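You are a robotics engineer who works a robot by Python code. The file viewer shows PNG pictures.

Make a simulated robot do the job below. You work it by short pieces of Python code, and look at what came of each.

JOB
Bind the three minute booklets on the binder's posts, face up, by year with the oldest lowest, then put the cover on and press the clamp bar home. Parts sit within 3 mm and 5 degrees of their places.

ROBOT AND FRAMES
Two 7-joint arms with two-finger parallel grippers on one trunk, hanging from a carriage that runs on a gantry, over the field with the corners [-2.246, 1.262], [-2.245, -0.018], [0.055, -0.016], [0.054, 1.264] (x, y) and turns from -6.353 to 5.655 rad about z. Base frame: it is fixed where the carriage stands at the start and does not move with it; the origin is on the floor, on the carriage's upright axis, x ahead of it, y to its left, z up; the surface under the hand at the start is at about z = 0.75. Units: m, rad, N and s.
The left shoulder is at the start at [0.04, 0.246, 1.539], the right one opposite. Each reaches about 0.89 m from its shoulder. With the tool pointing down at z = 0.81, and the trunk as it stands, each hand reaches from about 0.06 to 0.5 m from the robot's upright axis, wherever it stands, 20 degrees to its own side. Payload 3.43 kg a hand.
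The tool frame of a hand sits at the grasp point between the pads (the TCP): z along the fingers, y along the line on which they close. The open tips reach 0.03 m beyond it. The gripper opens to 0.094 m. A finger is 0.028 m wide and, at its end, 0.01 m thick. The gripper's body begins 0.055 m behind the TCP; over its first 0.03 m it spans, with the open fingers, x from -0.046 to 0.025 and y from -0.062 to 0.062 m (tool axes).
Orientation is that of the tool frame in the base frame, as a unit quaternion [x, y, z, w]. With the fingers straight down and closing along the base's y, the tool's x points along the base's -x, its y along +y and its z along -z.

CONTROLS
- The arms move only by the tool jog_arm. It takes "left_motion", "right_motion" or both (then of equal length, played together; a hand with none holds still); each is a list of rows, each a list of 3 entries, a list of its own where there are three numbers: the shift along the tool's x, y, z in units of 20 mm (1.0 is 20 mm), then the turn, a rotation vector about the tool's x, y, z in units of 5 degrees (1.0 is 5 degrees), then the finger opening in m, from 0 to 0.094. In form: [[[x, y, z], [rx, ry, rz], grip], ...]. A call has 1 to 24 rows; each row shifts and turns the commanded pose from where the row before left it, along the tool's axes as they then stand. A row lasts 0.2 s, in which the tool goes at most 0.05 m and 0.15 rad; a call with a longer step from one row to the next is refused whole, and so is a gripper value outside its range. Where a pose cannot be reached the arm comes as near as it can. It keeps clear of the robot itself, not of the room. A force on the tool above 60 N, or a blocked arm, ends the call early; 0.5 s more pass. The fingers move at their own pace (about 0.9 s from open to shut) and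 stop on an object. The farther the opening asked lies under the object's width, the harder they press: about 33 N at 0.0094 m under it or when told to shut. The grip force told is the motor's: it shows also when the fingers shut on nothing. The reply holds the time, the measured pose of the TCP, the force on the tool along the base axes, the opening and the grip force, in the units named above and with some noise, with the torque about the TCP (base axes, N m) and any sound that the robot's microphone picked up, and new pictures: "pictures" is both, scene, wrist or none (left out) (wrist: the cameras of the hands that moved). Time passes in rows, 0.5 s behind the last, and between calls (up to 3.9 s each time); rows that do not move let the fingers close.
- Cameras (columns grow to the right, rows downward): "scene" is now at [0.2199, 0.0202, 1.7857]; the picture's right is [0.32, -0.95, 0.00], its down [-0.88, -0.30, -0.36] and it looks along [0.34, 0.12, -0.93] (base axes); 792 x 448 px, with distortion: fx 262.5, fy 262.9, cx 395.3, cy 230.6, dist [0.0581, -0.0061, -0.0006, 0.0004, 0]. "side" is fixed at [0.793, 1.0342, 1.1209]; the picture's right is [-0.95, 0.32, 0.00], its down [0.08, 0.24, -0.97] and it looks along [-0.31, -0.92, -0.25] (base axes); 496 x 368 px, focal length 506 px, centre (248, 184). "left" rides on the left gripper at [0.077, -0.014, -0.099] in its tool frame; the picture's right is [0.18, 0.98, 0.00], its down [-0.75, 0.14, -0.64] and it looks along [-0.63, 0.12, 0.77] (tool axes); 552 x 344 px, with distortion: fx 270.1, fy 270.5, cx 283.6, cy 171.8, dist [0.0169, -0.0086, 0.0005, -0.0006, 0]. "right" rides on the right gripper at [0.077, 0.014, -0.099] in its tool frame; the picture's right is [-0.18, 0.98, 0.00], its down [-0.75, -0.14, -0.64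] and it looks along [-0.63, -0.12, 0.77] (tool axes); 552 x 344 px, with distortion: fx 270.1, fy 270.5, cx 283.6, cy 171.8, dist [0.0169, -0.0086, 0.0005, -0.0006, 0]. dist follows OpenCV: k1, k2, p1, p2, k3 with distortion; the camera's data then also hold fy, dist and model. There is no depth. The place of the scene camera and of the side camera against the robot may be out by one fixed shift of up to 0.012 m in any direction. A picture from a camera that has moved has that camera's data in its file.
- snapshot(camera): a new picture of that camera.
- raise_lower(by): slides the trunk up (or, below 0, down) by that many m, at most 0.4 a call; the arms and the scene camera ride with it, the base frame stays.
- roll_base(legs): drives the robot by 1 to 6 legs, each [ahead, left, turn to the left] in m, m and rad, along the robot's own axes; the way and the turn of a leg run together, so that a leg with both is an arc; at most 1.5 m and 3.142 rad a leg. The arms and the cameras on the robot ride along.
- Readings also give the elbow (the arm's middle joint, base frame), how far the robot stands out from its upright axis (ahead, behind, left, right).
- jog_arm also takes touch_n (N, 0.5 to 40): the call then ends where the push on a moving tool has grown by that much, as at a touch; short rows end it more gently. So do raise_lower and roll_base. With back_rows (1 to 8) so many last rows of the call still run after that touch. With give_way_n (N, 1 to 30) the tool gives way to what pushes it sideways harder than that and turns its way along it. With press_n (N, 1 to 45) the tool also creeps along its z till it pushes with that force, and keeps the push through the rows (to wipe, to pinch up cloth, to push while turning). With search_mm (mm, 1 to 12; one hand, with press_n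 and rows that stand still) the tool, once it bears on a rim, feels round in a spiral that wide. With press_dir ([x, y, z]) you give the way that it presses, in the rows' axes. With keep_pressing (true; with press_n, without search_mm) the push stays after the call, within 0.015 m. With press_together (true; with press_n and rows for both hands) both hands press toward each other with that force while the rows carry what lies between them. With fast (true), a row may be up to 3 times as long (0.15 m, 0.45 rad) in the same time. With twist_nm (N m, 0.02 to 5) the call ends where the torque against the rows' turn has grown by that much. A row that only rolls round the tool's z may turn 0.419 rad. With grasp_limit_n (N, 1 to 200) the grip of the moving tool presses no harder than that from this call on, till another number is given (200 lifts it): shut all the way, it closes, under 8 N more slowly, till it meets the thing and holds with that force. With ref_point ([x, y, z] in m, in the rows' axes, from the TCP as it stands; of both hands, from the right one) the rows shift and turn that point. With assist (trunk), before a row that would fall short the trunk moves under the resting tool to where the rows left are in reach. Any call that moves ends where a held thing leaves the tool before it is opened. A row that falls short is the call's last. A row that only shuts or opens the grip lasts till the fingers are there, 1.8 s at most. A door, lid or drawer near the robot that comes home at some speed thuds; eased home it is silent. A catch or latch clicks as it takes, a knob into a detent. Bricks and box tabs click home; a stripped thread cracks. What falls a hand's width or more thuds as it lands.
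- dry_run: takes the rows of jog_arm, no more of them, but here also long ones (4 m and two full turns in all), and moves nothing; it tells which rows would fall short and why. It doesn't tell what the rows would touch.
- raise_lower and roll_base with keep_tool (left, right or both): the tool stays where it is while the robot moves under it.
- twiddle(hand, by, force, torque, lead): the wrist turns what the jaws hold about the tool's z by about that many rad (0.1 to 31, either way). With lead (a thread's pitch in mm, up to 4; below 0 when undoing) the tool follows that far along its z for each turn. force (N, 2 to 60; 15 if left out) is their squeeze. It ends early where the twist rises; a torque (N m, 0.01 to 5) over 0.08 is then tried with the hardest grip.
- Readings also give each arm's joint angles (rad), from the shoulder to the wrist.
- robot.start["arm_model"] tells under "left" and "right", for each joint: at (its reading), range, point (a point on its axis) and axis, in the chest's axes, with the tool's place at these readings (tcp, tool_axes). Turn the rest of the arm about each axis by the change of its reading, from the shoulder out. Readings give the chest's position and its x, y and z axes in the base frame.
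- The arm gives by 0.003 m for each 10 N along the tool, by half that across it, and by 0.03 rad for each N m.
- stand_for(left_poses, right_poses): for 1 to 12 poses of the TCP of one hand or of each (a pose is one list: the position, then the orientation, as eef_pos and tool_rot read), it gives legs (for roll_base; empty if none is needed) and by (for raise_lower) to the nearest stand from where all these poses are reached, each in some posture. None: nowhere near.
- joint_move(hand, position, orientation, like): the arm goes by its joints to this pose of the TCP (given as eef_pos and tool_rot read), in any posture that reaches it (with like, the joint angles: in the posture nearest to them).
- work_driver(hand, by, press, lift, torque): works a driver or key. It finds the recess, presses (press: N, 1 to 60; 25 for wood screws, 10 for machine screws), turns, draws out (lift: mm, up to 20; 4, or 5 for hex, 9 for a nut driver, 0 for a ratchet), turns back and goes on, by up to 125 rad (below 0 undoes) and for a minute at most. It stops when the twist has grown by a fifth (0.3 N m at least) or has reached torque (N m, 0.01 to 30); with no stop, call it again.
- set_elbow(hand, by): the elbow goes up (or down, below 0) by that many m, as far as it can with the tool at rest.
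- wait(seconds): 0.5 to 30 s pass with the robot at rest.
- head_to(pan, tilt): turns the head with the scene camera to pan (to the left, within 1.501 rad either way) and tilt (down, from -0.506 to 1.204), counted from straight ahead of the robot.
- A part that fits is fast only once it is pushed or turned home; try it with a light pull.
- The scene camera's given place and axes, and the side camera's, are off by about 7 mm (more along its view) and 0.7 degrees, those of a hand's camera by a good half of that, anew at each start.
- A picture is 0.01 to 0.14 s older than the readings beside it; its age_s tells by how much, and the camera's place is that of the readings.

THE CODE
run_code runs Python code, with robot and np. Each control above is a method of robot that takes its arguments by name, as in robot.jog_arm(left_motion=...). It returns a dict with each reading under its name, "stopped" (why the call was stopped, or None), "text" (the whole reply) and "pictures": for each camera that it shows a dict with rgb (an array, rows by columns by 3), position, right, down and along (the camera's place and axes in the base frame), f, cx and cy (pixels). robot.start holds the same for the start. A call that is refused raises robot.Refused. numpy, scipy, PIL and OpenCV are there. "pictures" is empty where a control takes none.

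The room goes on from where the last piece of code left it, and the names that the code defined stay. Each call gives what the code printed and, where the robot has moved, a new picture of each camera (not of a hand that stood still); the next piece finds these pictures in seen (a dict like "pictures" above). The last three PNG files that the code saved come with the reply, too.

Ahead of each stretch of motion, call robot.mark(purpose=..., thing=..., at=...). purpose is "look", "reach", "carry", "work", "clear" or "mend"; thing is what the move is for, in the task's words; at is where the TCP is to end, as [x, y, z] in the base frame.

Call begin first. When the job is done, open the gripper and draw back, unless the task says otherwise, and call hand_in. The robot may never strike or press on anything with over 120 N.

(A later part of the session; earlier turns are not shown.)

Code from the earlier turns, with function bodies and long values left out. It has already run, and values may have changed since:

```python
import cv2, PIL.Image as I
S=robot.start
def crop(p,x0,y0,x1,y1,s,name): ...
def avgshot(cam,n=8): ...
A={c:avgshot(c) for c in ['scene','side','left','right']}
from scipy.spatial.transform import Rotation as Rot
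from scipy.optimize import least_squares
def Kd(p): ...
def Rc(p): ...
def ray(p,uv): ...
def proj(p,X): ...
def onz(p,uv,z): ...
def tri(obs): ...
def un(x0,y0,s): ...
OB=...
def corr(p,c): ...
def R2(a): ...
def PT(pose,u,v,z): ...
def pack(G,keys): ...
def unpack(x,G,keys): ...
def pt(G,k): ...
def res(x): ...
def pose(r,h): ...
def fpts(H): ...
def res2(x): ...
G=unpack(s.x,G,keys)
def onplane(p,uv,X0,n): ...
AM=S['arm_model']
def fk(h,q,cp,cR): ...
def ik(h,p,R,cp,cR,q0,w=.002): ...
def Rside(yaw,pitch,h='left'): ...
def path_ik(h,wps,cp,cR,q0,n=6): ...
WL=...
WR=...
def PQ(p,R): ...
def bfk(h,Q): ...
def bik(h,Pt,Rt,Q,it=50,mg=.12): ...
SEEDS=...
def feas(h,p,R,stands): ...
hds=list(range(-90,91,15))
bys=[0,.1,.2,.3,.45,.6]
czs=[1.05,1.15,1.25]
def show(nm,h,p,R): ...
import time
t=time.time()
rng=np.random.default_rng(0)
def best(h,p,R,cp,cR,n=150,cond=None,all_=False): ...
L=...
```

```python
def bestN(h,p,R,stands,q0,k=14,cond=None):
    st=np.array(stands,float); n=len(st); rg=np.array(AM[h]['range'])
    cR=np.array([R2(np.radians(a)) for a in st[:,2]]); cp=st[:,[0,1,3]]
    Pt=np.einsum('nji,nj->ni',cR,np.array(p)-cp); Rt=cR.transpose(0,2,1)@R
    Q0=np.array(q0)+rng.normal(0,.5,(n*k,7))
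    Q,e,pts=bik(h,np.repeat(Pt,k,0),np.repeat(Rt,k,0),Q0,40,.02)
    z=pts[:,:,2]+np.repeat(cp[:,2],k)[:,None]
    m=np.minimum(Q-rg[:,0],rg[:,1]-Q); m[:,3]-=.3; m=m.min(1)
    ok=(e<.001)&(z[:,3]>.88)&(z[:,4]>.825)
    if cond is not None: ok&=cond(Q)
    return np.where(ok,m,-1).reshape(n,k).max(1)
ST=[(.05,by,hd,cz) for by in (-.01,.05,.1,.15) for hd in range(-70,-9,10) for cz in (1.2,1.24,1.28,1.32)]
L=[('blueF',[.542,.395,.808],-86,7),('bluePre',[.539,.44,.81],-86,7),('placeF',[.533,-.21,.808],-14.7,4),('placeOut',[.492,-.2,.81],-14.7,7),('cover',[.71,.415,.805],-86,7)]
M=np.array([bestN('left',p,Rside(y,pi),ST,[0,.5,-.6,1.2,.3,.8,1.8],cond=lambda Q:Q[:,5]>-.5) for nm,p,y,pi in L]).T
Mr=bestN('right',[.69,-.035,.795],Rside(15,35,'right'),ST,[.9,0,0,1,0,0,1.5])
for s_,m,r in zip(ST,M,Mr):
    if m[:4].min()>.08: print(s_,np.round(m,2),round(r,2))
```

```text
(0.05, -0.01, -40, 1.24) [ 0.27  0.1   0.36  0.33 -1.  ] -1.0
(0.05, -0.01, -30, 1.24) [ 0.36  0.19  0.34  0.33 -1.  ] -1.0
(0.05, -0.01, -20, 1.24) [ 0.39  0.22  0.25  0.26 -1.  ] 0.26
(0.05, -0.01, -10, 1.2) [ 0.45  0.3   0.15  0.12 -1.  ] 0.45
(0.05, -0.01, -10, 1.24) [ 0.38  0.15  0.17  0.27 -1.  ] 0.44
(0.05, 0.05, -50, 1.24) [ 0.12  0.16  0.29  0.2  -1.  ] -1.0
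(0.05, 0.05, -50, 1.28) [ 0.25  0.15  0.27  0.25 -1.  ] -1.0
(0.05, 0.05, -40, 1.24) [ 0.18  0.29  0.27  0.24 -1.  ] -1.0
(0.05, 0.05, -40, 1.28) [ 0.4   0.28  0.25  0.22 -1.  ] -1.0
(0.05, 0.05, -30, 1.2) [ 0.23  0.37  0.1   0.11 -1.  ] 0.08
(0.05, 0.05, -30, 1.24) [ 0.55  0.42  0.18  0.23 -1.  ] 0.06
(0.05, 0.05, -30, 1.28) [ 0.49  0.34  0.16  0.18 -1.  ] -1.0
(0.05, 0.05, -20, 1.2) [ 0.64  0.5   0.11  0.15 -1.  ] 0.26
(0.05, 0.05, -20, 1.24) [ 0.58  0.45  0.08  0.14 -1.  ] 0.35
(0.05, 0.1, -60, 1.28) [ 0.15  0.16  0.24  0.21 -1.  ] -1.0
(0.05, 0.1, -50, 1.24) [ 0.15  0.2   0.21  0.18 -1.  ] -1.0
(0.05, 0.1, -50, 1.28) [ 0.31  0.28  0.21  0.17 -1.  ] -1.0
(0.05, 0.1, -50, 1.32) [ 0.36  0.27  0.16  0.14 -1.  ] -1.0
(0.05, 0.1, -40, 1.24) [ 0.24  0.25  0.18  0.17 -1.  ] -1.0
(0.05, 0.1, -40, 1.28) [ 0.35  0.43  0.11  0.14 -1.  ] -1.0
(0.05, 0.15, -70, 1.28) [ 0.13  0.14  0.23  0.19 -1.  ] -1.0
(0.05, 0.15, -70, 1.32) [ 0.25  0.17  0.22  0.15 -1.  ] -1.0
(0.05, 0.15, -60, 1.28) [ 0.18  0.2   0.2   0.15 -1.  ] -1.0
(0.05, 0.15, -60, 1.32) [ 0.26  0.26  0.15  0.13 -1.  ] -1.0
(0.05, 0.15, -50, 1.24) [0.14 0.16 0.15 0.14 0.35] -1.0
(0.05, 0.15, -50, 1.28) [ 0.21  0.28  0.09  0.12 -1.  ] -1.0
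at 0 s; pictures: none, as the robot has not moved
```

```python
LAST={'r':S}
def rep(r,hs=('left','right')):
    LAST['r']=r
    print('t',r['time_s'],'stopped:',r['stopped'],'| base',r['robot x, y, heading'],'chest',r['chest position'])
    for h in hs:
        p,R=pose(r,h); z=R[:,2]
        print(' ',h,p,'yaw %.2f pitch %.2f xz %.2f'%(np.degrees(np.arctan2(z[1],z[0])),np.degrees(-np.arcsin(z[2])),np.degrees(np.arcsin(R[2,0]))),'F',r[h+'_contact_force'],'T',r[h+'_ft_torque'],'w',r[h+'_width'],r[h+'_gripper_force'],'q',r[h+'_joint angles'])
    ex=[k for k in r if k not in S]
    for k in ex: print('  ',k,r[k])
    return r
robot.mark(purpose='reach',thing='minute booklet 1931',at=[.542,.40,.81])
r=rep(robot.roll_base(legs=[[0.05,0.008,-0.384]]))
A2=avgshot('scene',6)
print(r['text'])
cp=np.array(r['chest position']); cR=np.array(r['chest axes']).T; print(cR)
cp2=cp-[0,0,.3]
for nm,p in [('pre0',[.537,.46,.87]),('pre',[.539,.44,.81]),('grasp',[.542,.395,.808])]:
    Q,m,pts=best('left',p,Rside(-86,7),cp2,cR,n=300,cond=lambda Q:Q[:,5]>0,all_=True)
    o=np.argsort(Q[:,2]); print(nm)
    for i in o[::max(1,len(o)//7)]: print('  ',np.round(Q[i],2),round(m[i],2),np.round(pts[i,3],2),np.round(pts[i,4],2))
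```

```text
t 1.8 stopped: None | base [0.0514, -0.0063, -0.384] chest [0.0503, -0.0024, 1.5395]
  left [0.6668 0.383  1.0661] yaw 79.05 pitch 89.89 xz 0.02 F [0.7, -0.1, 0.6] T [0.01, -0.03, -0.01] w 0.0939 0.0 q [0.293, 0.244, 0.698, 1.33, -0.065, -1.71, -0.67]
code10:8: RuntimeWarning: invalid value encountered in arcsin
  print(' ',h,p,'yaw %.2f pitch %.2f xz %.2f'%(np.degrees(np.arctan2(z[1],z[0])),np.degrees(-np.arcsin(z[2])),np.degrees(np.arcsin(R[2,0]))),'F',r[h+'_contact_force'],'T',r[h+'_ft_torque'],'w',r[h+'_width'],r[h+'_gripper_force'],'q',r[h+'_joint angles'])
  right [ 0.3945 -0.4238  1.05  ] yaw 0.00 pitch nan xz 0.00 F [0.6, 0.2, 0.5] T [-0.01, 0.01, -0.02] w 0.0937 0.0 q [0.133, 0.002, 0.052, 1.613, -0.031, -1.745, -0.019]
time_s: 1.8
left_eef_pos: [0.6668, 0.383, 1.0661]
left_tool_rot: [0.19, 0.982, 0.001, 0.0]
left_contact_force: [0.7, -0.1, 0.6]
left_ft_torque: [0.01, -0.03, -0.01]
left_width: 0.0939
left_gripper_force: 0.0
left_joint angles: [0.293, 0.244, 0.698, 1.33, -0.065, -1.71, -0.67]
left_elbow: [0.3236, 0.265, 1.2361]
right_eef_pos: [0.3945, -0.4238, 1.05]
right_tool_rot: [0.19, 0.982, 0.0, 0.0]
right_contact_force: [0.6, 0.2, 0.5]
right_ft_torque: [-0.01, 0.01, -0.02]
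right_width: 0.0937
right_gripper_force: 0.0
right_joint angles: [0.133, 0.002, 0.052, 1.613, -0.031, -1.745, -0.019]
right_elbow: [0.065, -0.2731, 1.2093]
trunk travel left (down, up): [-0.692, 0.089]
robot x, y, heading: [0.0514, -0.0063, -0.384]
stands out: [0.523, 0.094, 0.649, 0.326]
chest position: [0.0503, -0.0024, 1.5395]
chest axes: [[0.928, -0.3727, 0.0001], [0.3727, 0.928, 0.0], [-0.0001, 0.0, 1.0]]
head pan, tilt: [0.325, 1.201]
[[ 0.928   0.3727 -0.0001]
 [-0.3727  0.928   0.    ]
 [ 0.0001  0.      1.    ]]
pre0
   [ 0.63  1.28 -1.65  0.66 -0.93  1.99  1.34] 0.02 [0.36 0.48 1.14] [0.54 0.61 0.96]
   [ 0.07  1.36 -0.9   0.83 -0.59  1.79  1.75] 0.22 [0.33 0.5  1.15] [0.51 0.62 0.97]
   [-0.29  1.34 -0.5   0.9  -0.25  1.73  2.1 ] 0.28 [0.3  0.51 1.14] [0.49 0.63 0.96]
   [-0.33  1.18 -0.37  0.81  0.62  1.8   2.95] 0.05 [0.28 0.5  1.1 ] [0.45 0.62 0.91]
   [-0.2   1.06 -0.31  0.67  0.91  1.97 -2.98] 0.02 [0.28 0.48 1.06] [0.45 0.61 0.88]
   [-0.2   1.06 -0.31  0.67  0.91  1.97 -2.98] 0.02 [0.28 0.48 1.06] [0.45 0.61 0.88]
   [-0.19  1.05 -0.3   0.66  0.93  1.99 -2.96] 0.02 [0.28 0.48 1.06] [0.46 0.61 0.88]
   [ 2.94  1.79  2.55  0.88 -0.36  1.74  1.98] 0.02 [0.31 0.51 1.14] [0.49 0.62 0.96]
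pre
   [ 0.48  1.1  -1.48  0.45 -0.75  1.97  1.49] 0.04 [0.37 0.45 1.08] [0.53 0.59 0.9 ]
   [ 0.34  1.16 -1.24  0.58 -0.59  1.85  1.68] 0.15 [0.35 0.47 1.09] [0.52 0.6  0.9 ]
   [ 0.17  1.19 -1.02  0.66 -0.37  1.78  1.9 ] 0.22 [0.33 0.48 1.09] [0.5 0.6 0.9]
   [ 0.08  1.19 -0.91  0.7  -0.22  1.76  2.05] 0.25 [0.32 0.48 1.09] [0.49 0.6  0.9 ]
   [ 0.01  1.18 -0.82  0.71 -0.05  1.75  2.22] 0.26 [0.31 0.49 1.09] [0.48 0.6  0.89]
   [-0.06  1.13 -0.72  0.68  0.32  1.77  2.57] 0.23 [0.3  0.48 1.07] [0.46 0.6  0.87]
   [-0.03  1.04 -0.67  0.58  0.59  1.85  2.85] 0.15 [0.3  0.47 1.05] [0.46 0.6  0.85]
   [-0.02  1.02 -0.65  0.54  0.65  1.89  2.92] 0.08 [0.3  0.46 1.04] [0.46 0.6  0.85]
grasp
   [ 0.63  1.06 -1.69  0.52 -1.12  1.99  1.12] 0.02 [0.39 0.43 1.08] [0.56 0.55 0.89]
   [ 0.32  1.19 -1.13  0.74 -0.83  1.7   1.49] 0.31 [0.35 0.47 1.1 ] [0.54 0.56 0.91]
   [ 0.16  1.22 -0.94  0.82 -0.64  1.64  1.68] 0.36 [0.33 0.48 1.1 ] [0.52 0.57 0.91]
   [ 0.11  1.22 -0.88  0.85 -0.56  1.63  1.77] 0.38 [0.33 0.49 1.1 ] [0.51 0.57 0.91]
   [-0.    1.23 -0.78  0.9  -0.36  1.6   1.95] 0.41 [0.32 0.49 1.1 ] [0.5  0.57 0.9 ]
   [-0.09  1.1  -0.73  0.8   0.71  1.66  2.92] 0.08 [0.29 0.48 1.07] [0.45 0.57 0.85]
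   [-0.12  1.15 -0.73  0.87  0.51  1.62  2.72] 0.28 [0.3  0.49 1.08] [0.46 0.57 0.86]
   [-0.12  1.21 -0.7   0.93  0.05  1.59  2.31] 0.42 [0.3 0.5 1.1] [0.48 0.57 0.89]
at 2 s; pictures: scene, right, left, side
```

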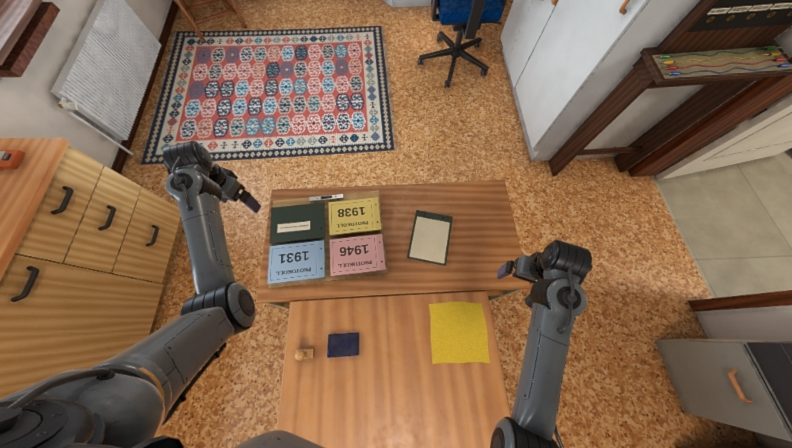

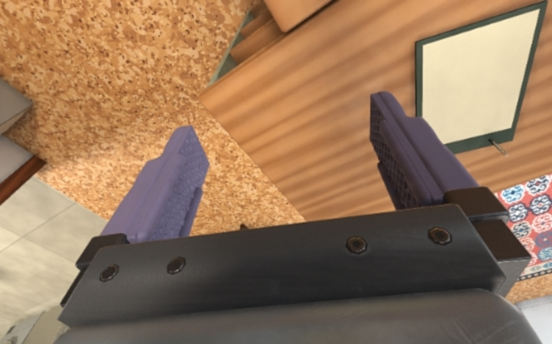

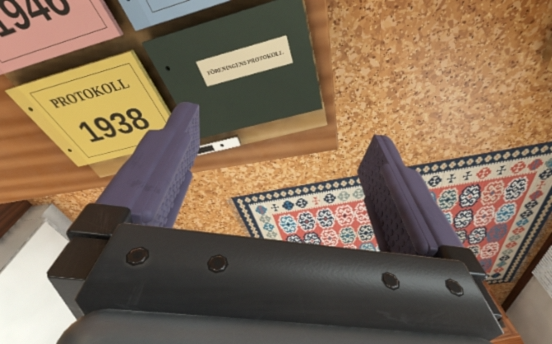

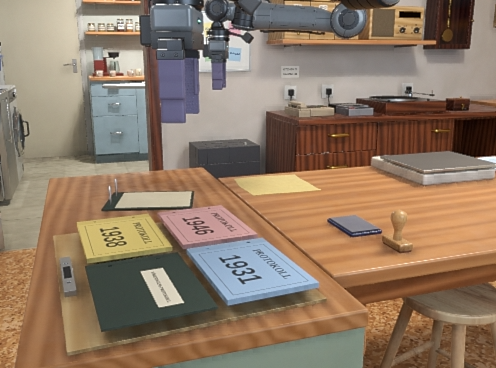

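```python
VIEWS=[(c,A[c]) for c in A]+[('scene',A2)]
B2={c:avgshot(c,6) for c in ('left','right','side')}; B2['scene']=A2; rB2=LAST['r']
from scipy.interpolate import PchipInterpolator
from scipy.spatial.transform import Slerp
def Rdown(yaw,pitch=90,roll=0):
    y,p=np.radians(yaw),np.radians(pitch)
    z=np.array([np.cos(y)*np.cos(p),np.sin(y)*np.cos(p),-np.sin(p)]); yy=np.array([-np.sin(y),np.cos(y),0])
    return np.array([np.cross(yy,z),yy,z]).T@R2(np.radians(roll))
def rep(r,hs=('left','right')):
    LAST['r']=r
    print('t',r['time_s'],'stopped:',r['stopped'],'| base',r['robot x, y, heading'],'chest',r['chest position'])
    for h in hs:
        p,R=pose(r,h); z=R[:,2]
        print(' ',h,p,'yaw %.2f pitch %.2f xz %.2f'%(np.degrees(np.arctan2(z[1],z[0])),np.degrees(-np.arcsin(np.clip(z[2],-1,1))),np.degrees(np.arcsin(np.clip(R[2,0],-1,1)))),'F',r[h+'_contact_force'],'T',r[h+'_ft_torque'],'w',r[h+'_width'],r[h+'_gripper_force'],'q',r[h+'_joint angles'])
    for k in r:
        if k not in S: print('  ',k,r[k])
    for ln in r['text'].split('\n'):
        if ln.split(':')[0] not in r: print('  >>',ln)
    return r
def torows(Ps,Rs,gs):
    rows=[]
    for i in range(1,len(Ps)):
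        d=Rs[i-1].T@(Ps[i]-Ps[i-1])/.02; w=np.degrees(Rot.from_matrix(Rs[i-1].T@Rs[i]).as_rotvec())/5
        rows.append([[float(v) for v in d],[float(v) for v in w],float(np.clip(gs[i],0,.094))])
    return rows
GR={'left':.094,'right':.094}
def plan(h,wps,v=.035,w=.11,n=None,start=None,grip=None):
    p0,R0=start if start is not None else pose(LAST['r'],h)
    P=[p0]+[np.array(a[0],float) for a in wps]; Rs=[R0]+[a[1] for a in wps]
    d=[max(np.linalg.norm(P[i+1]-P[i])/v,Rot.from_matrix(Rs[i].T@Rs[i+1]).magnitude()/w,1e-3) for i in range(len(wps))]
    T=np.r_[0,np.cumsum(d)]
    if n is None: n=int(min(24,max(2,np.ceil(T[-1])+1)))
    wt=np.ones(n)
    if n>=4: wt[0]=wt[-1]=.5
    s=np.clip(np.r_[0,np.cumsum(wt)]/wt.sum()*T[-1],0,T[-1])
    Ps=PchipInterpolator(T,np.array(P))(s); RR=Slerp(T,Rot.from_matrix(Rs))(s).as_matrix()
    g=GR[h] if grip is None else grip
    return torows(Ps,RR,[g]*(n+1))
def still(h,n,g=None): return [[[0,0,0],[0,0,0],GR[h] if g is None else g]]*n
def jog(**kw):
    r=robot.jog_arm(**kw); hs=[]
    for h in ('left','right'):
        if h+'_motion' in kw: GR[h]=kw[h+'_motion'][-1][2]; hs.append(h)
    return rep(r,hs)
def camat(h,p,R):
    p0,R0=pose(S,h); c=dict(A[h]); c['position']=np.array(p)+R@R0.T@(A[h]['position']-p0)
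    for k in ('right','down','along'): c[k]=R@R0.T@A[h][k]
    return c
Wp,WR=np.array([.645,-.30,.96]),Rdown(18,82)
c=camat('right',Wp,WR); print(c['position'])
for k in ['postLtop','postRtop','B++','B+-']: print(k,proj(c,pt(G,k)))
print(proj(c,[PT(G['B'],.012,v,.815) for v in (.074,-.074)]))
print(best('right',Wp,WR,cp2,cR))
rw=plan('right',[(Wp+[0,0,.3],WR)]); print(len(rw)); print(robot.dry_run(right_motion=rw)['text'])
q0=np.array(r['left_joint angles']); q1,e,m=ik('left',np.array([.538,.46,1.14]),Rside(-86,7),cp,cR,np.array([-.05,1.22,-.78,.72,-.1,1.8,2.15])); print(q1,e,m)
for s_ in np.linspace(0,1,6): a=fk('left',q0+(q1-q0)*s_,cp,cR); print(a[0],a[1][:,2])
```

```text
[ 0.5542 -0.3152  1.0475]
postLtop [[339.0887 123.4915]]
postRtop [[273.3183 101.7164]]
B++ [[352.0698 117.6525]]
B+- [[238.5365  78.541 ]]
[[360.7962 146.6593]
 [237.7266 108.4663]]
(array([ 1.7301, -0.0209, -2.1366,  0.7957, -1.1022,  0.4804,  1.8002]), np.float64(0.36386154853171737), array([[ 0.0229, -0.178 ,  1.2395],
       [-0.0043, -0.2458,  1.2395],
       [ 0.0895, -0.2812,  1.2556],
       [ 0.3205, -0.3401,  1.2766],
       [ 0.5922, -0.2803,  1.2156],
       [ 0.6199, -0.3082,  1.1482],
       [ 0.6272, -0.3058,  1.0937]]))
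11
right hand would fall short: row 3, 4, 5, 6, 7, 8, 9, 10, 11 (row 3: the arm would meet the robot's body; short by 0.012 m and 0.017 rad; another posture of the arm reaches the last pose; with assist the robot looks for a place from which the rows are in reach)
[-0.0674  1.2567 -0.7401  0.7629 -0.1424  1.7731  2.1575] 6.9922605264307045e-06 0.23399701041065146
[0.6665 0.3816 1.0652] [-0.0007  0.0004 -1.    ]
[0.784  0.4256 1.084 ] [ 0.529   0.283  -0.8001]
[0.8421 0.4056 1.1071] [ 0.8865  0.0993 -0.452 ]
[0.8074 0.3674 1.1002] [ 0.8883 -0.3833 -0.253 ]
[0.6882 0.3779 1.0904] [ 0.5425 -0.8136 -0.2094]
[0.538 0.46  1.14 ] [ 0.0692 -0.9902 -0.1218]
at 2 s; pictures: scene, side
```

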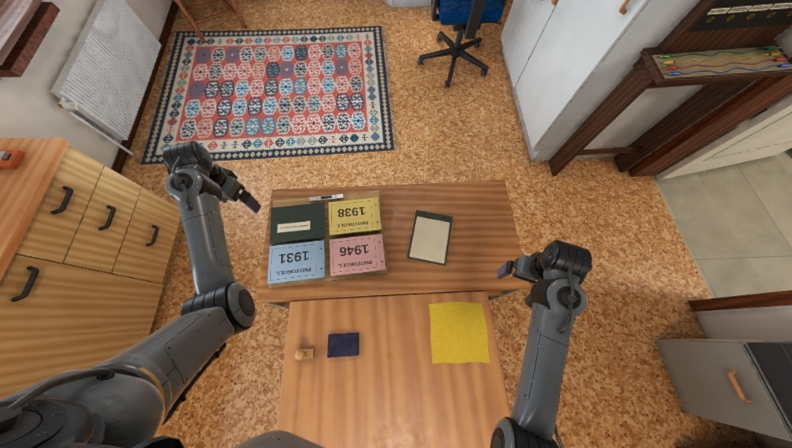

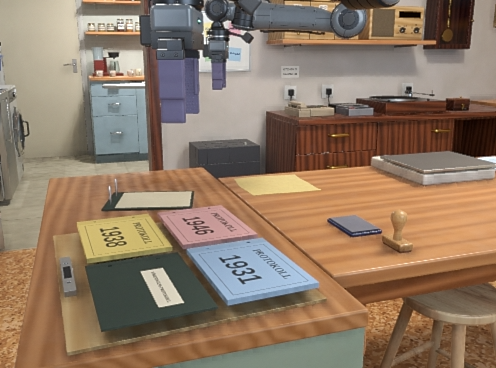

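```python
def dry(h,wps,**k):
    rw=plan(h,wps,**k); t=robot.dry_run(**{h+'_motion':rw})['text']; print(len(rw),t); return rw
up=np.array([0,0,.3])
for p,y,pi,ro in [([.645,-.30,.95],18,70,0),([.66,-.30,.95],10,60,0),([.70,-.27,.95],0,60,90),([.70,-.27,.95],0,60,-90),([.70,-.26,.94],0,55,170),([.70,-.26,.94],0,55,-170)]:
    print(p,y,pi,ro); dry('right',[(np.array(p)+up,Rdown(y,pi,ro))])
print('left')
for p in ([.533,-.21,.808],[.492,-.2,.81],[.533,-.21,.84]):
    dry('left',[(np.array([.7,.2,1.15]),Rside(-30,30)),(np.array(p)+up,Rside(-14.7,4))])
    print(robot.stand_for(left_poses=[PQ(np.array(p)+up,Rside(-14.7,4))])['text'])
```

```text
[0.645, -0.3, 0.95] 18 70 0
11 every row is in reach
[0.66, -0.3, 0.95] 10 60 0
12 every row is in reach
[0.7, -0.27, 0.95] 0 60 90
13 every row is in reach
[0.7, -0.27, 0.95] 0 60 -90
20 every row is in reach
[0.7, -0.26, 0.94] 0 55 170
24 right hand would fall short: row 12, 14, 15, 16, 17, 18, 19, 20, 21, 22, 23, 24 (row 12: the arm would meet the robot's body; short by 0.009 m and 0.052 rad; another posture of the arm reaches the last pose; with assist the robot looks for a place from which the rows are in reach)
[0.7, -0.26, 0.94] 0 55 -170
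24 right hand would fall short: row 11, 14, 15, 16, 17, 18, 19, 20, 21, 22, 23, 24 (row 11: the arm would meet the robot's body; short by 0.009 m and 0.07 rad; another posture of the arm reaches the last pose; with assist the robot looks for a place from which the rows are in reach)
left
24 left hand would fall short: row 17, 18, 19, 20, 21, 22, 23, 24 (row 17: joint 3 at its end (1 is at the shoulder); short by 0.03 m and 0.035 rad; another posture of the arm reaches the last pose; with assist the robot looks for a place from which the rows are in reach)
legs: []
by: -0.1
24 left hand would fall short: row 17, 18, 19, 20, 21, 22, 23, 24 (row 17: joint 3 at its end (1 is at the shoulder); short by 0.033 m and 0.035 rad; another posture of the arm reaches the last pose; with assist the robot looks for a place from which the rows are in reach)
legs: []
by: 0.0
24 left hand would fall short: row 17, 18, 19, 20, 21, 22, 23, 24 (row 17: joint 3 at its end (1 is at the shoulder); short by 0.028 m and 0.035 rad; another posture of the arm reaches the last pose; with assist the robot looks for a place from which the rows are in reach)
legs: []
by: 0.0
at 2 s; pictures: scene, side
```

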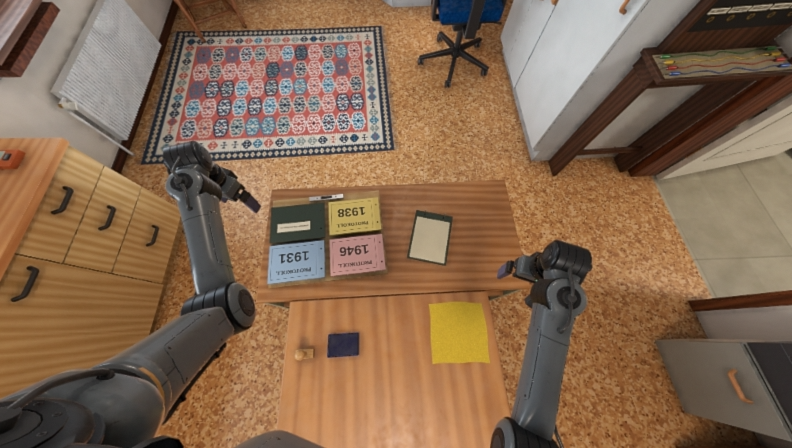

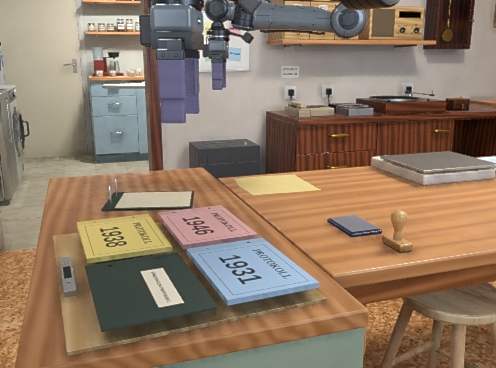

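```python
Wp,WR=np.array([.675,-.305,.94]),Rdown(0,60,-80)
c=camat('right',Wp,WR); print(c['position'])
for k in ['postLtop','postRtop','B++','B+-']: print(k,proj(c,pt(G,k)))
print(proj(c,[PT(G['B'],.012,v,.815) for v in (.074,-.074)]))
robot.mark(purpose='reach',thing='minute booklet 1931',at=[.542,.40,.81])
r=rep(robot.joint_move(hand='left',position=[.538,.46,1.14],orientation=list(Rot.from_matrix(Rside(-86.1,7)).as_quat()),like=list(map(float,q1))),['left'])
rw=dry('right',[(Wp+up,WR)])
dry('left',[(np.array([.542,.395,.808])+up,Rside(-86.1,7)),(np.array([.542,.38,.87])+up,Rside(-86,4)),(np.array([.56,.1,.87])+up,Rside(-50,4)),(np.array([.533,-.21,.84])+up,Rside(-14.7,4)),(np.array([.533,-.21,.805])+up,Rside(-14.7,4)),(np.array([.49,-.2,.808])+up,Rside(-14.7,6))])
```

```text
[ 0.6021 -0.3794  1.0126]
postLtop [[327.1509 130.3254]]
postRtop [[325.3558  56.4551]]
B++ [[331.0437 128.5469]]
B+- [[329.5374 -13.3806]]
[[313.4541 158.587 ]
 [302.3196  18.5723]]
t 6.9 stopped: None | base [0.0515, -0.0063, -0.384] chest [0.0504, -0.0025, 1.5399]
  left [0.539  0.4596 1.1398] yaw -86.03 pitch 6.74 xz 0.17 F [1.5, -1.4, 0.1] T [0.0, -0.03, 0.0] w 0.0939 0.1 q [-0.054, 1.255, -0.754, 0.759, -0.161, 1.777, 2.142]
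18 every row is in reach
24 left hand would fall short: row 21 (row 21: the arm would meet the robot's body; short by 0.006 m and 0.035 rad; another posture of the arm reaches the last pose; with assist the robot looks for a place from which the rows are in reach)
at 7 s; pictures: scene, left, side
```

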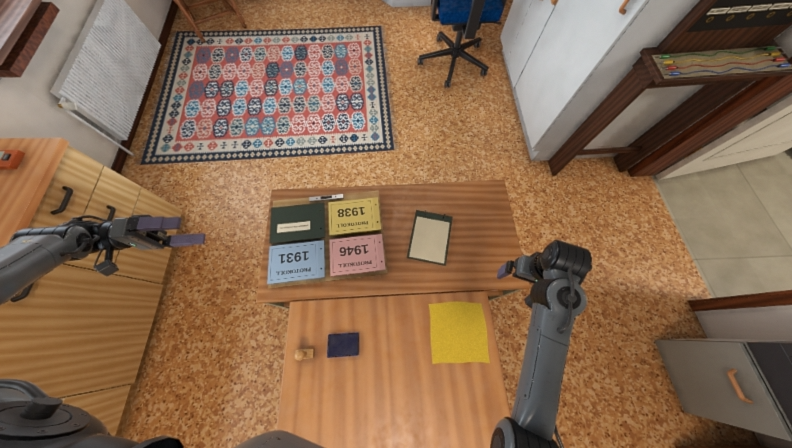

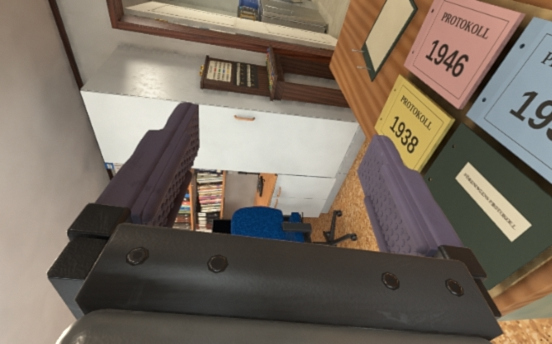

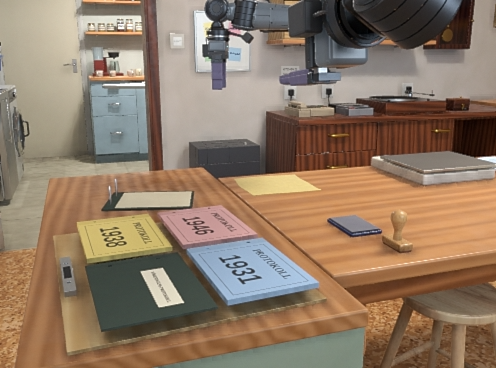

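```python
B3={c:avgshot(c,6) for c in ('left','side','scene')}; rB3=LAST['r']
def virt(wps,st):
    r=LAST['r']; x,y,hd=r['robot x, y, heading']; cz=r['chest position'][2]
    D=R2(hd-np.radians(st[2]))
    return [(D@(np.array(p)-[st[0],st[1],st[3]])+[x,y,cz],D@R) for p,R in wps]
def dryl(h,wps):
    p0,R0=pose(LAST['r'],h)
    rw=torows([p0]+[np.array(a[0],float) for a in wps],[R0]+[a[1] for a in wps],[GR[h]]*(len(wps)+1))
    return robot.dry_run(**{h+'_motion':rw})['text']
W=[([.539,.44,.812],Rside(-86.1,7)),([.542,.395,.808],Rside(-86.1,7)),([.542,.38,.86],Rside(-86,4)),([.56,.1,.86],Rside(-50,4)),([.533,-.21,.835],Rside(-14.7,3)),([.533,-.21,.82],Rside(-14.7,1)),([.533,-.21,.805],Rside(-14.7,3)),([.533,-.225,.805],Rside(-13.7,3)),([.533,-.21,.803],Rside(-14.7,7)),([.49,-.2,.808],Rside(-14.7,7)),([.49,-.18,.85],Rside(-20,10))]
for hd in (-22,-28,-34):
    for cz in (1.21,1.24,1.27):
        print(hd,cz,dryl('left',virt(W,(.051,-.006,hd,cz)))[:170])
```

```text
-22 1.21 left hand would fall short: row 5 (row 5: the arm would meet the robot's body; short by 0.011 m and 0.017 rad; another posture of the arm reaches the last pose; with assi
-22 1.24 left hand would fall short: row 5 (row 5: the arm would meet the robot's body; short by 0.011 m and 0.017 rad; another posture of the arm reaches the last pose; with assi
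-22 1.27 left hand would fall short: row 5 (row 5: the arm would meet the robot's body; short by 0.009 m and 0.017 rad; another posture of the arm reaches the last pose; with assi
-28 1.21 left hand would fall short: row 8 (row 8: the arm would meet the robot's body; short by 0.006 m and 0.0 rad; another posture of the arm reaches the last pose; with assist
-28 1.24 left hand would fall short: row 5 (row 5: the arm would meet the robot's body; short by 0.008 m and 0.017 rad; another posture of the arm reaches the last pose; with assi
-28 1.27 left hand would fall short: row 5 (row 5: the arm would meet the robot's body; short by 0.021 m and 0.052 rad; another posture of the arm reaches the last pose; with assi
-34 1.21 left hand would fall short: row 5 (row 5: the arm would meet the robot's body; short by 0.154 m and 0.297 rad; another posture of the arm reaches the last pose; with assi
-34 1.24 left hand would fall short: row 8 (row 8: the arm would meet the robot's body; short by 0.007 m and 0.0 rad; another posture of the arm reaches the last pose; with assist
-34 1.27 left hand would fall short: row 8 (row 8: the arm would meet the robot's body; short by 0.012 m and 0.017 rad; another posture of the arm reaches the last pose; with assi
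at 7 s; pictures: scene, side
```

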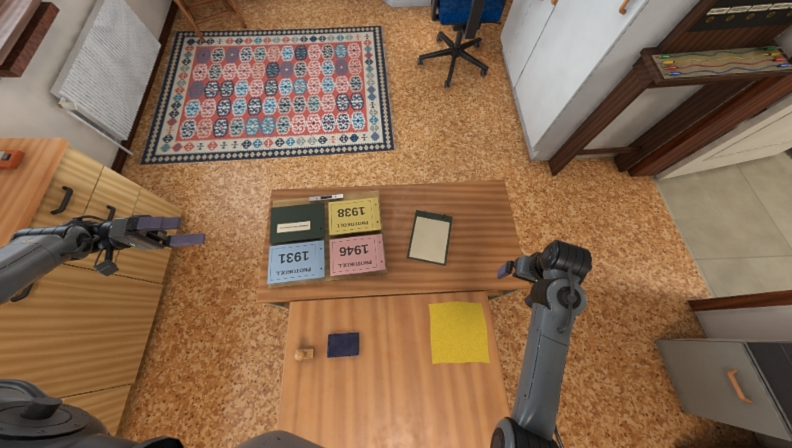

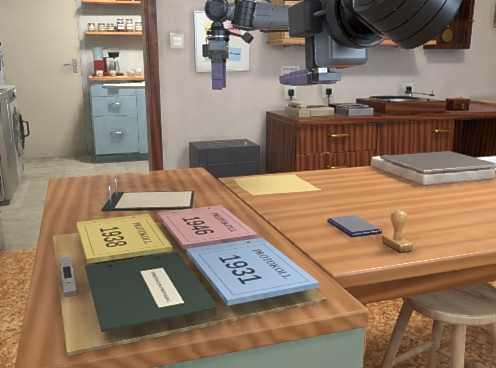

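```python
for hd,cz in ((-22,1.24),(-34,1.24)):
    cpp=np.array([.051,-.006,cz]);cRR=R2(np.radians(hd))
    Q,m,pts=best('left',[.533,-.21,.82],Rside(-14.7,3),cpp,cRR,n=400,all_=True)
    o=np.argsort(Q[:,2]); print(hd,cz)
    for i in o[::max(1,len(o)//12)]: print('  ',np.round(Q[i],2),round(m[i],2),'elbow(chest)',np.round(cRR.T@(pts[i,3]-cpp),3),np.round(pts[i,4],3))
    for nm,q,e,m,pts in path_ik('left',[('',p,R) for p,R in W[:7]],cpp,cRR,LAST['r']['left_joint angles']): print('  path',np.round(q,2),round(e,4),np.round(cRR.T@(pts[3]-cpp),3))
for via in ([([.62,.15,.86],Rside(-50,4)),([.60,-.1,.86],Rside(-25,4))],[([.58,.1,.86],Rside(-65,4)),([.54,-.15,.85],Rside(-35,4))],[([.65,.15,.86],Rside(-40,4)),([.60,-.1,.86],Rside(-15,4))]):
  for hd,cz in ((-22,1.24),(-28,1.22),(-28,1.24)):
    print(hd,cz,dryl('left',virt(W[:3]+via+W[4:],(.051,-.006,hd,cz)))[:130])
```

```text
-22 1.24
   [ 1.26 -0.11 -2.55  1.38  0.3  -1.74 -2.46] 0.02 elbow(chest) [ 0.35   0.19  -0.128] [ 0.38  -0.108  0.877]
   [ 1.26 -0.11 -2.55  1.38  0.3  -1.74 -2.46] 0.02 elbow(chest) [ 0.35   0.19  -0.128] [ 0.38  -0.108  0.877]
   [ 1.23 -0.08 -2.39  1.39 -0.23 -1.74 -2.07] 0.17 elbow(chest) [ 0.35   0.197 -0.132] [ 0.375 -0.13   0.897]
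   [ 1.19 -0.08 -2.28  1.34 -0.65 -1.75 -1.75] 0.26 elbow(chest) [ 0.344  0.194 -0.144] [ 0.37  -0.153  0.905]
   [ 1.06 -0.17 -2.12  1.1  -1.44 -1.8  -1.1 ] 0.03 elbow(chest) [ 0.319  0.162 -0.176] [ 0.362 -0.201  0.896]
   [ 0.11 -0.13 -0.93  1.24  1.06  0.02  1.72] 0.27 elbow(chest) [ 0.095  0.178 -0.329] [ 0.274 -0.142  0.835]
   [-0.01 -0.22 -0.72  1.29  0.87  0.16  1.56] 0.18 elbow(chest) [ 0.062  0.152 -0.326] [ 0.276 -0.142  0.847]
   [-0.11 -0.34 -0.52  1.34  0.64  0.28  1.38] 0.06 elbow(chest) [ 0.034  0.118 -0.315] [ 0.279 -0.139  0.855]
   [-0.13 -0.38 -0.45  1.35  0.57  0.31  1.32] 0.02 elbow(chest) [ 0.027  0.107 -0.31 ] [ 0.28  -0.138  0.857]
   [-0.13 -0.38 -0.45  1.35  0.57  0.31  1.32] 0.02 elbow(chest) [ 0.027  0.107 -0.31 ] [ 0.28  -0.138  0.857]
   [-0.13 -0.38 -0.45  1.35  0.57  0.31  1.32] 0.02 elbow(chest) [ 0.027  0.107 -0.31 ] [ 0.28  -0.138  0.857]
   [-0.13 -0.38 -0.45  1.35  0.57  0.31  1.32] 0.02 elbow(chest) [ 0.027  0.107 -0.31 ] [ 0.28  -0.138  0.857]
   [-0.13 -0.38 -0.45  1.35  0.57  0.31  1.32] 0.02 elbow(chest) [ 0.027  0.107 -0.31 ] [ 0.28  -0.138  0.857]
  path [ 0.02  1.19 -0.85  0.7  -0.1   1.76  2.17] 0.0 [ 0.064  0.552 -0.148]
  path [-0.07  1.22 -0.73  0.91 -0.16  1.61  2.12] 0.0 [ 0.054  0.557 -0.137]
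  path [-0.41  1.29 -0.29  1.13 -0.33  1.54  2.06] 0.0 [ 0.027  0.569 -0.105]
  path [-0.53  0.66 -0.03  1.93 -0.11  0.28  2.08] 0.0 [-0.068  0.454 -0.247]
  path [-0.13 -0.36 -0.5   1.4   0.6   0.26  1.32] 0.0 [ 0.026  0.112 -0.312]
  path [-0.12 -0.37 -0.47  1.33  0.58  0.35  1.35] 0.0 [ 0.031  0.111 -0.312]
  path [-0.11 -0.37 -0.46  1.29  0.59  0.33  1.37] 0.0 [ 0.034  0.111 -0.312]
-34 1.24
   [ 1.28  0.07 -2.55  1.53  0.31 -1.88 -2.41] 0.02 elbow(chest) [ 0.357  0.253 -0.123] [ 0.389 -0.115  0.878]
   [ 1.27  0.08 -2.53  1.53  0.26 -1.88 -2.38] 0.04 elbow(chest) [ 0.357  0.255 -0.124] [ 0.389 -0.117  0.88 ]
   [ 1.22  0.15 -2.35  1.54 -0.2  -1.88 -2.08] 0.13 elbow(chest) [ 0.35   0.274 -0.137] [ 0.385 -0.134  0.894]
   [ 1.03  0.18 -1.98  1.42 -1.05 -1.97 -1.51] 0.03 elbow(chest) [ 0.323  0.28  -0.186] [ 0.382 -0.175  0.9  ]
   [ 1.01  0.18 -1.95  1.41 -1.1  -1.99 -1.48] 0.02 elbow(chest) [ 0.32  0.28 -0.19] [ 0.382 -0.177  0.899]
   [-0.02 -0.08 -0.73  1.42  1.07  0.07  1.64] 0.32 elbow(chest) [ 0.057  0.2   -0.337] [ 0.274 -0.142  0.839]
   [-0.12 -0.21 -0.52  1.46  0.85  0.2   1.5 ] 0.2 elbow(chest) [ 0.027  0.162 -0.329] [ 0.277 -0.142  0.849]
   [-0.16 -0.27 -0.44  1.48  0.75  0.25  1.43] 0.13 elbow(chest) [ 0.017  0.144 -0.324] [ 0.278 -0.14   0.853]
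   [-0.2  -0.34 -0.34  1.5   0.63  0.3   1.35] 0.06 elbow(chest) [ 0.008  0.123 -0.315] [ 0.28  -0.138  0.856]
   [-0.21 -0.38 -0.29  1.51  0.56  0.32  1.3 ] 0.02 elbow(chest) [ 0.004  0.112 -0.311] [ 0.281 -0.137  0.857]
   [-0.21 -0.38 -0.29  1.51  0.56  0.32  1.3 ] 0.02 elbow(chest) [ 0.004  0.112 -0.311] [ 0.281 -0.137  0.857]
   [-0.21 -0.38 -0.29  1.51  0.56  0.32  1.3 ] 0.02 elbow(chest) [ 0.004  0.112 -0.311] [ 0.281 -0.137  0.857]
   [-0.21 -0.38 -0.29  1.51  0.56  0.32  1.3 ] 0.02 elbow(chest) [ 0.004  0.112 -0.311] [ 0.281 -0.137  0.857]
  path [-0.5   1.17 -0.4   0.65 -0.37  1.86  1.83] 0.0 [-0.003  0.553 -0.141]
  path [-0.61  1.18 -0.23  0.85 -0.55  1.7   1.69] 0.0 [-0.012  0.557 -0.128]
  path [-0.89  1.22  0.13  1.03 -0.85  1.67  1.49] 0.0 [-0.029  0.565 -0.095]
  path [-0.67  0.18  0.51  1.98 -0.6   0.3   1.86] 0.0 [-0.144  0.323 -0.276]
  path [-0.22 -0.37 -0.32  1.56  0.58  0.28  1.29] 0.0 [ 0.001  0.114 -0.311]
  path [-0.2  -0.37 -0.29  1.48  0.57  0.36  1.32] 0.0 [ 0.006  0.115 -0.312]
  path [-0.19 -0.37 -0.28  1.45  0.58  0.34  1.34] 0.0 [ 0.01   0.115 -0.313]
-22 1.24 left hand would fall short: row 6 (row 6: the arm would meet the robot's body; short by 0.009 m and 0.017 rad; another posture of 
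-28 1.22 left hand would fall short: row 9 (row 9: the arm would meet the robot's body; short by 0.013 m and 0.017 rad; another posture of 
-28 1.24 left hand would fall short: row 6 (row 6: the arm would meet the robot's body; short by 0.011 m and 0.017 rad; another posture of 
-22 1.24 left hand would fall short: row 6 (row 6: the arm would meet the robot's body; short by 0.008 m and 0.052 rad; another posture of 
-28 1.22 left hand would fall short: row 9 (row 9: the arm would meet the robot's body; short by 0.014 m and 0.017 rad; another posture of 
-28 1.24 left hand would fall short: row 9 (row 9: the arm would meet the robot's body; short by 0.014 m and 0.017 rad; another posture of 
-22 1.24 left hand would fall short: row 6 (row 6: the arm would meet the robot's body; short by 0.009 m and 0.0 rad; another posture of th
-28 1.22 left hand would fall short: row 9 (row 9: the arm would meet the robot's body; short by 0.014 m and 0.017 rad; another posture of 
-28 1.24 left hand would fall short: row 6 (row 6: the arm would meet the robot's body; short by 0.01 m and 0.0 rad; another posture of the
at 7 s; pictures: scene, side
```

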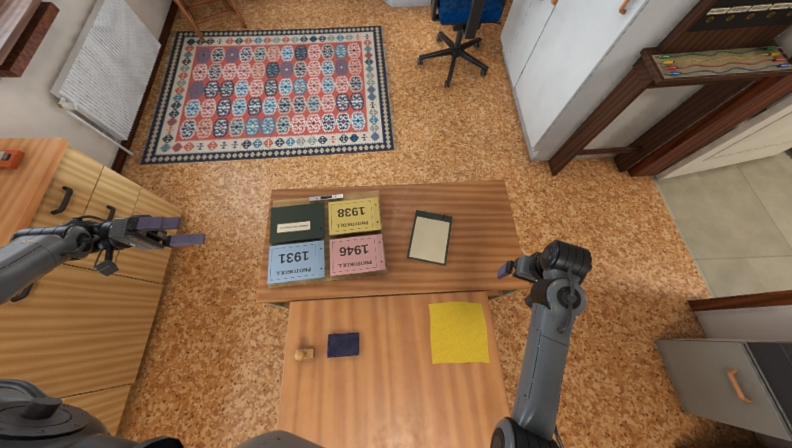

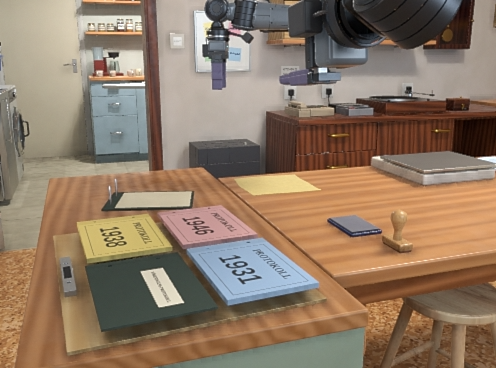

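```python
cpp=np.array([.051,-.006,1.24]);cRR=R2(-.384)
def corners(p,R,ins=0): return np.array([p+R@[x,.004,z] for x in (-.078,.078) for z in (0,.215)]+[p+R@[0,.05,-.08]])
qa,_,_=ik('left',np.array([.542,.39,.86]),Rside(-86,4),cpp,cRR,np.array([-.41,1.29,-.29,1.13,-.33,1.54,2.06]))
qb,_,_=ik('left',np.array([.533,-.21,.845]),Rside(-14.7,3),cpp,cRR,np.array([.11,-.13,-.93,1.24,1.06,.02,1.72]))
for s_ in np.linspace(0,1,9):
    a=fk('left',qa+(qb-qa)*s_,cpp,cRR); print(a[0],corners(a[0],a[1])[:,2],a[2][3],a[2][4])
Wp,WR=np.array([.675,-.32,.945]),Rdown(0,60,-80)
rw=dry('right',[(Wp+up,WR)])
robot.mark(purpose='look',thing="binder's posts",at=list(Wp))
r=jog(right_motion=rw)
B4={c:avgshot(c,6) for c in ('right',)}; rB4=r
robot.mark(purpose='reach',thing='minute booklet 1931',at=[.542,.40,.81])
r=rep(robot.raise_lower(by=-0.30))
```

```text
[0.542 0.39  0.86 ] [0.856  0.841  0.856  0.841  0.8157] [0.2914 0.5111 1.1346] [0.4921 0.5713 0.9418]
[0.5362 0.3312 0.7885] [0.7951 0.7812 0.774  0.7601 0.7443] [0.2709 0.4938 1.0805] [0.4561 0.52   0.8658]
[0.5382 0.2565 0.7369] [0.7522 0.7446 0.7138 0.7062 0.6913] [0.2541 0.4644 1.0297] [0.4248 0.4477 0.8024]
[0.5455 0.1722 0.708 ] [0.7291 0.7314 0.6794 0.6818 0.6598] [0.2409 0.424  0.9849] [0.3977 0.3587 0.7564]
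[0.5546 0.0848 0.7023] [0.7254 0.7384 0.6718 0.6849 0.6506] [0.2309 0.3745 0.9481] [0.3737 0.258  0.7311]
[0.5615 0.0001 0.7176] [0.7386 0.7591 0.689  0.7096 0.6627] [0.2235 0.3179 0.9212] [0.3513 0.1515 0.7286]
[ 0.5623 -0.078   0.7495] [0.7648 0.7855 0.7265 0.7472 0.6936] [0.2178 0.2565 0.9055] [0.3284 0.0454 0.7497]
[ 0.5537 -0.1479  0.7934] [0.8001 0.8104 0.7788 0.7891 0.7401] [0.2126 0.1929 0.9016] [ 0.3032 -0.0542  0.7931]
[ 0.533 -0.21   0.845] [0.841  0.8298 0.841  0.8298 0.7993] [0.2067 0.1297 0.9098] [ 0.274  -0.1418  0.8564]
18 every row is in reach
t 11.0 stopped: None | base [0.0515, -0.0063, -0.384] chest [0.0504, -0.0024, 1.5399]
  right [ 0.674  -0.3195  1.2432] yaw -0.67 pitch 60.34 xz -4.55 F [0.4, 0.3, -0.6] T [0.0, -0.01, -0.01] w 0.0937 0.0 q [0.754, -0.106, -0.143, 1.18, -0.688, -1.386, -0.887]
   right joints allow a turn about the tool's z of [2.793, -4.189]
t 15.2 stopped: None | base [0.0515, -0.0063, -0.384] chest [0.0505, -0.0024, 1.24]
  left [0.5377 0.4606 0.8411] yaw -86.03 pitch 6.74 xz 0.17 F [-0.2, 0.9, -0.8] T [0.02, -0.02, -0.02] w 0.0939 0.1 q [-0.068, 1.26, -0.738, 0.766, -0.157, 1.775, 2.145]
  right [ 0.6737 -0.3189  0.945 ] yaw -0.70 pitch 60.26 xz -4.72 F [0.6, 0.6, -1.2] T [-0.02, 0.04, -0.01] w 0.0937 0.0 q [0.754, -0.11, -0.138, 1.183, -0.677, -1.393, -0.899]
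at 15 s; pictures: scene, right, left, side
```

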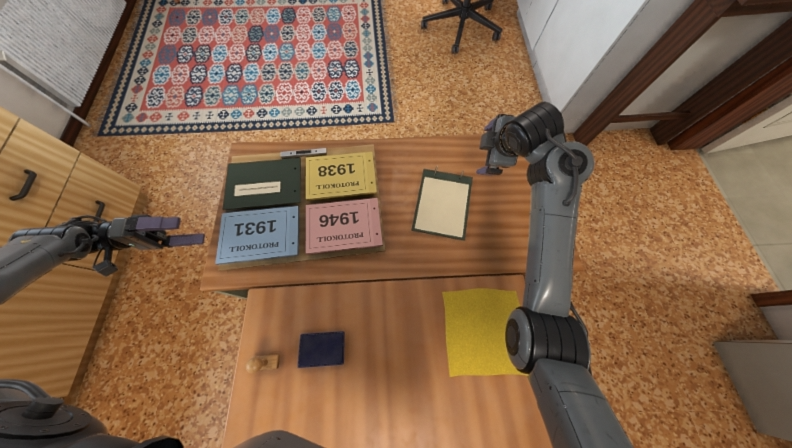

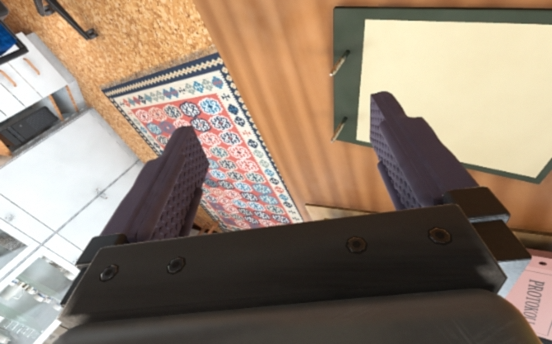

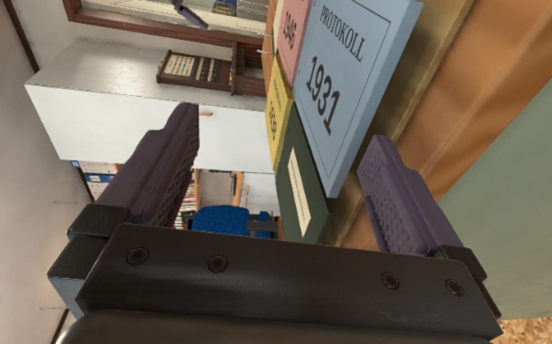

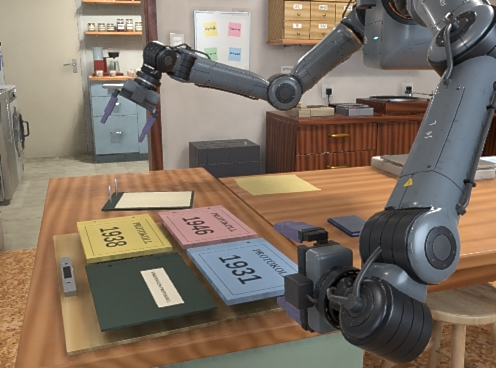

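```python
B5={c:avgshot(c,8) for c in ('left','right','side','scene')}; rB5=LAST['r']
for h,lst in (('left',[(A,S),(B2,rB2),(B3,rB3),(B5,rB5)]),('right',[(A,S),(B2,rB2),(B4,rB4),(B5,rB5)])):
    for V,r in lst:
        p,R=pose(r,h); print(h,R.T@(V[h]['position']-p),Rot.from_matrix(R.T@Rc(V[h])).as_rotvec())
def overlay(p,box,s,name,pts=(),segs=()):
    x0,y0,x1,y1=box
    im=cv2.resize(np.ascontiguousarray(p['rgb'][y0:y1,x0:x1]),None,fx=s,fy=s,interpolation=cv2.INTER_CUBIC)
    f=lambda X:((proj(p,X)-[x0,y0]+.5)*s-.5)
    for X in pts:
        u=f(X)[0]; cv2.drawMarker(im,(int(round(u[0])),int(round(u[1]))),(255,0,0),cv2.MARKER_CROSS,9,1)
    for a,b in segs:
        for u in f(np.linspace(a,b,16)): cv2.circle(im,(int(round(u[0])),int(round(u[1]))),1,(255,0,0),-1)
    I.fromarray(im).save(name)
allp=[pt(G,k) for k in OB]
overlay(corr(B5['left'],G['left']),(250,0,490,260),5,'a.png',allp)
overlay(corr(B5['right'],G['right']),(310,0,552,200),6,'b.png',allp)
overlay(corr(B5['scene'],G['scene']),(205,135,485,275),5,'c.png',allp)
```

```text
left [ 0.0758 -0.0138 -0.0983] [-0.5811 -0.4842  1.3262]
left [ 0.0763 -0.0139 -0.0985] [-0.5786 -0.4837  1.3245]
left [ 0.0773 -0.0136 -0.0986] [-0.5812 -0.4819  1.3252]
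left [ 0.0769 -0.0126 -0.0985] [-0.5814 -0.4813  1.3274]
right [ 0.078   0.0136 -0.0993] [-0.5066 -0.6097  1.6785]
right [ 0.077   0.0132 -0.0988] [-0.5048 -0.6109  1.6745]
right [ 0.078   0.0143 -0.0981] [-0.5072 -0.6143  1.6772]
right [ 0.0792  0.013  -0.0985] [-0.5087 -0.6115  1.6743]
at 15 s; pictures: a.png, b.png, c.png
```

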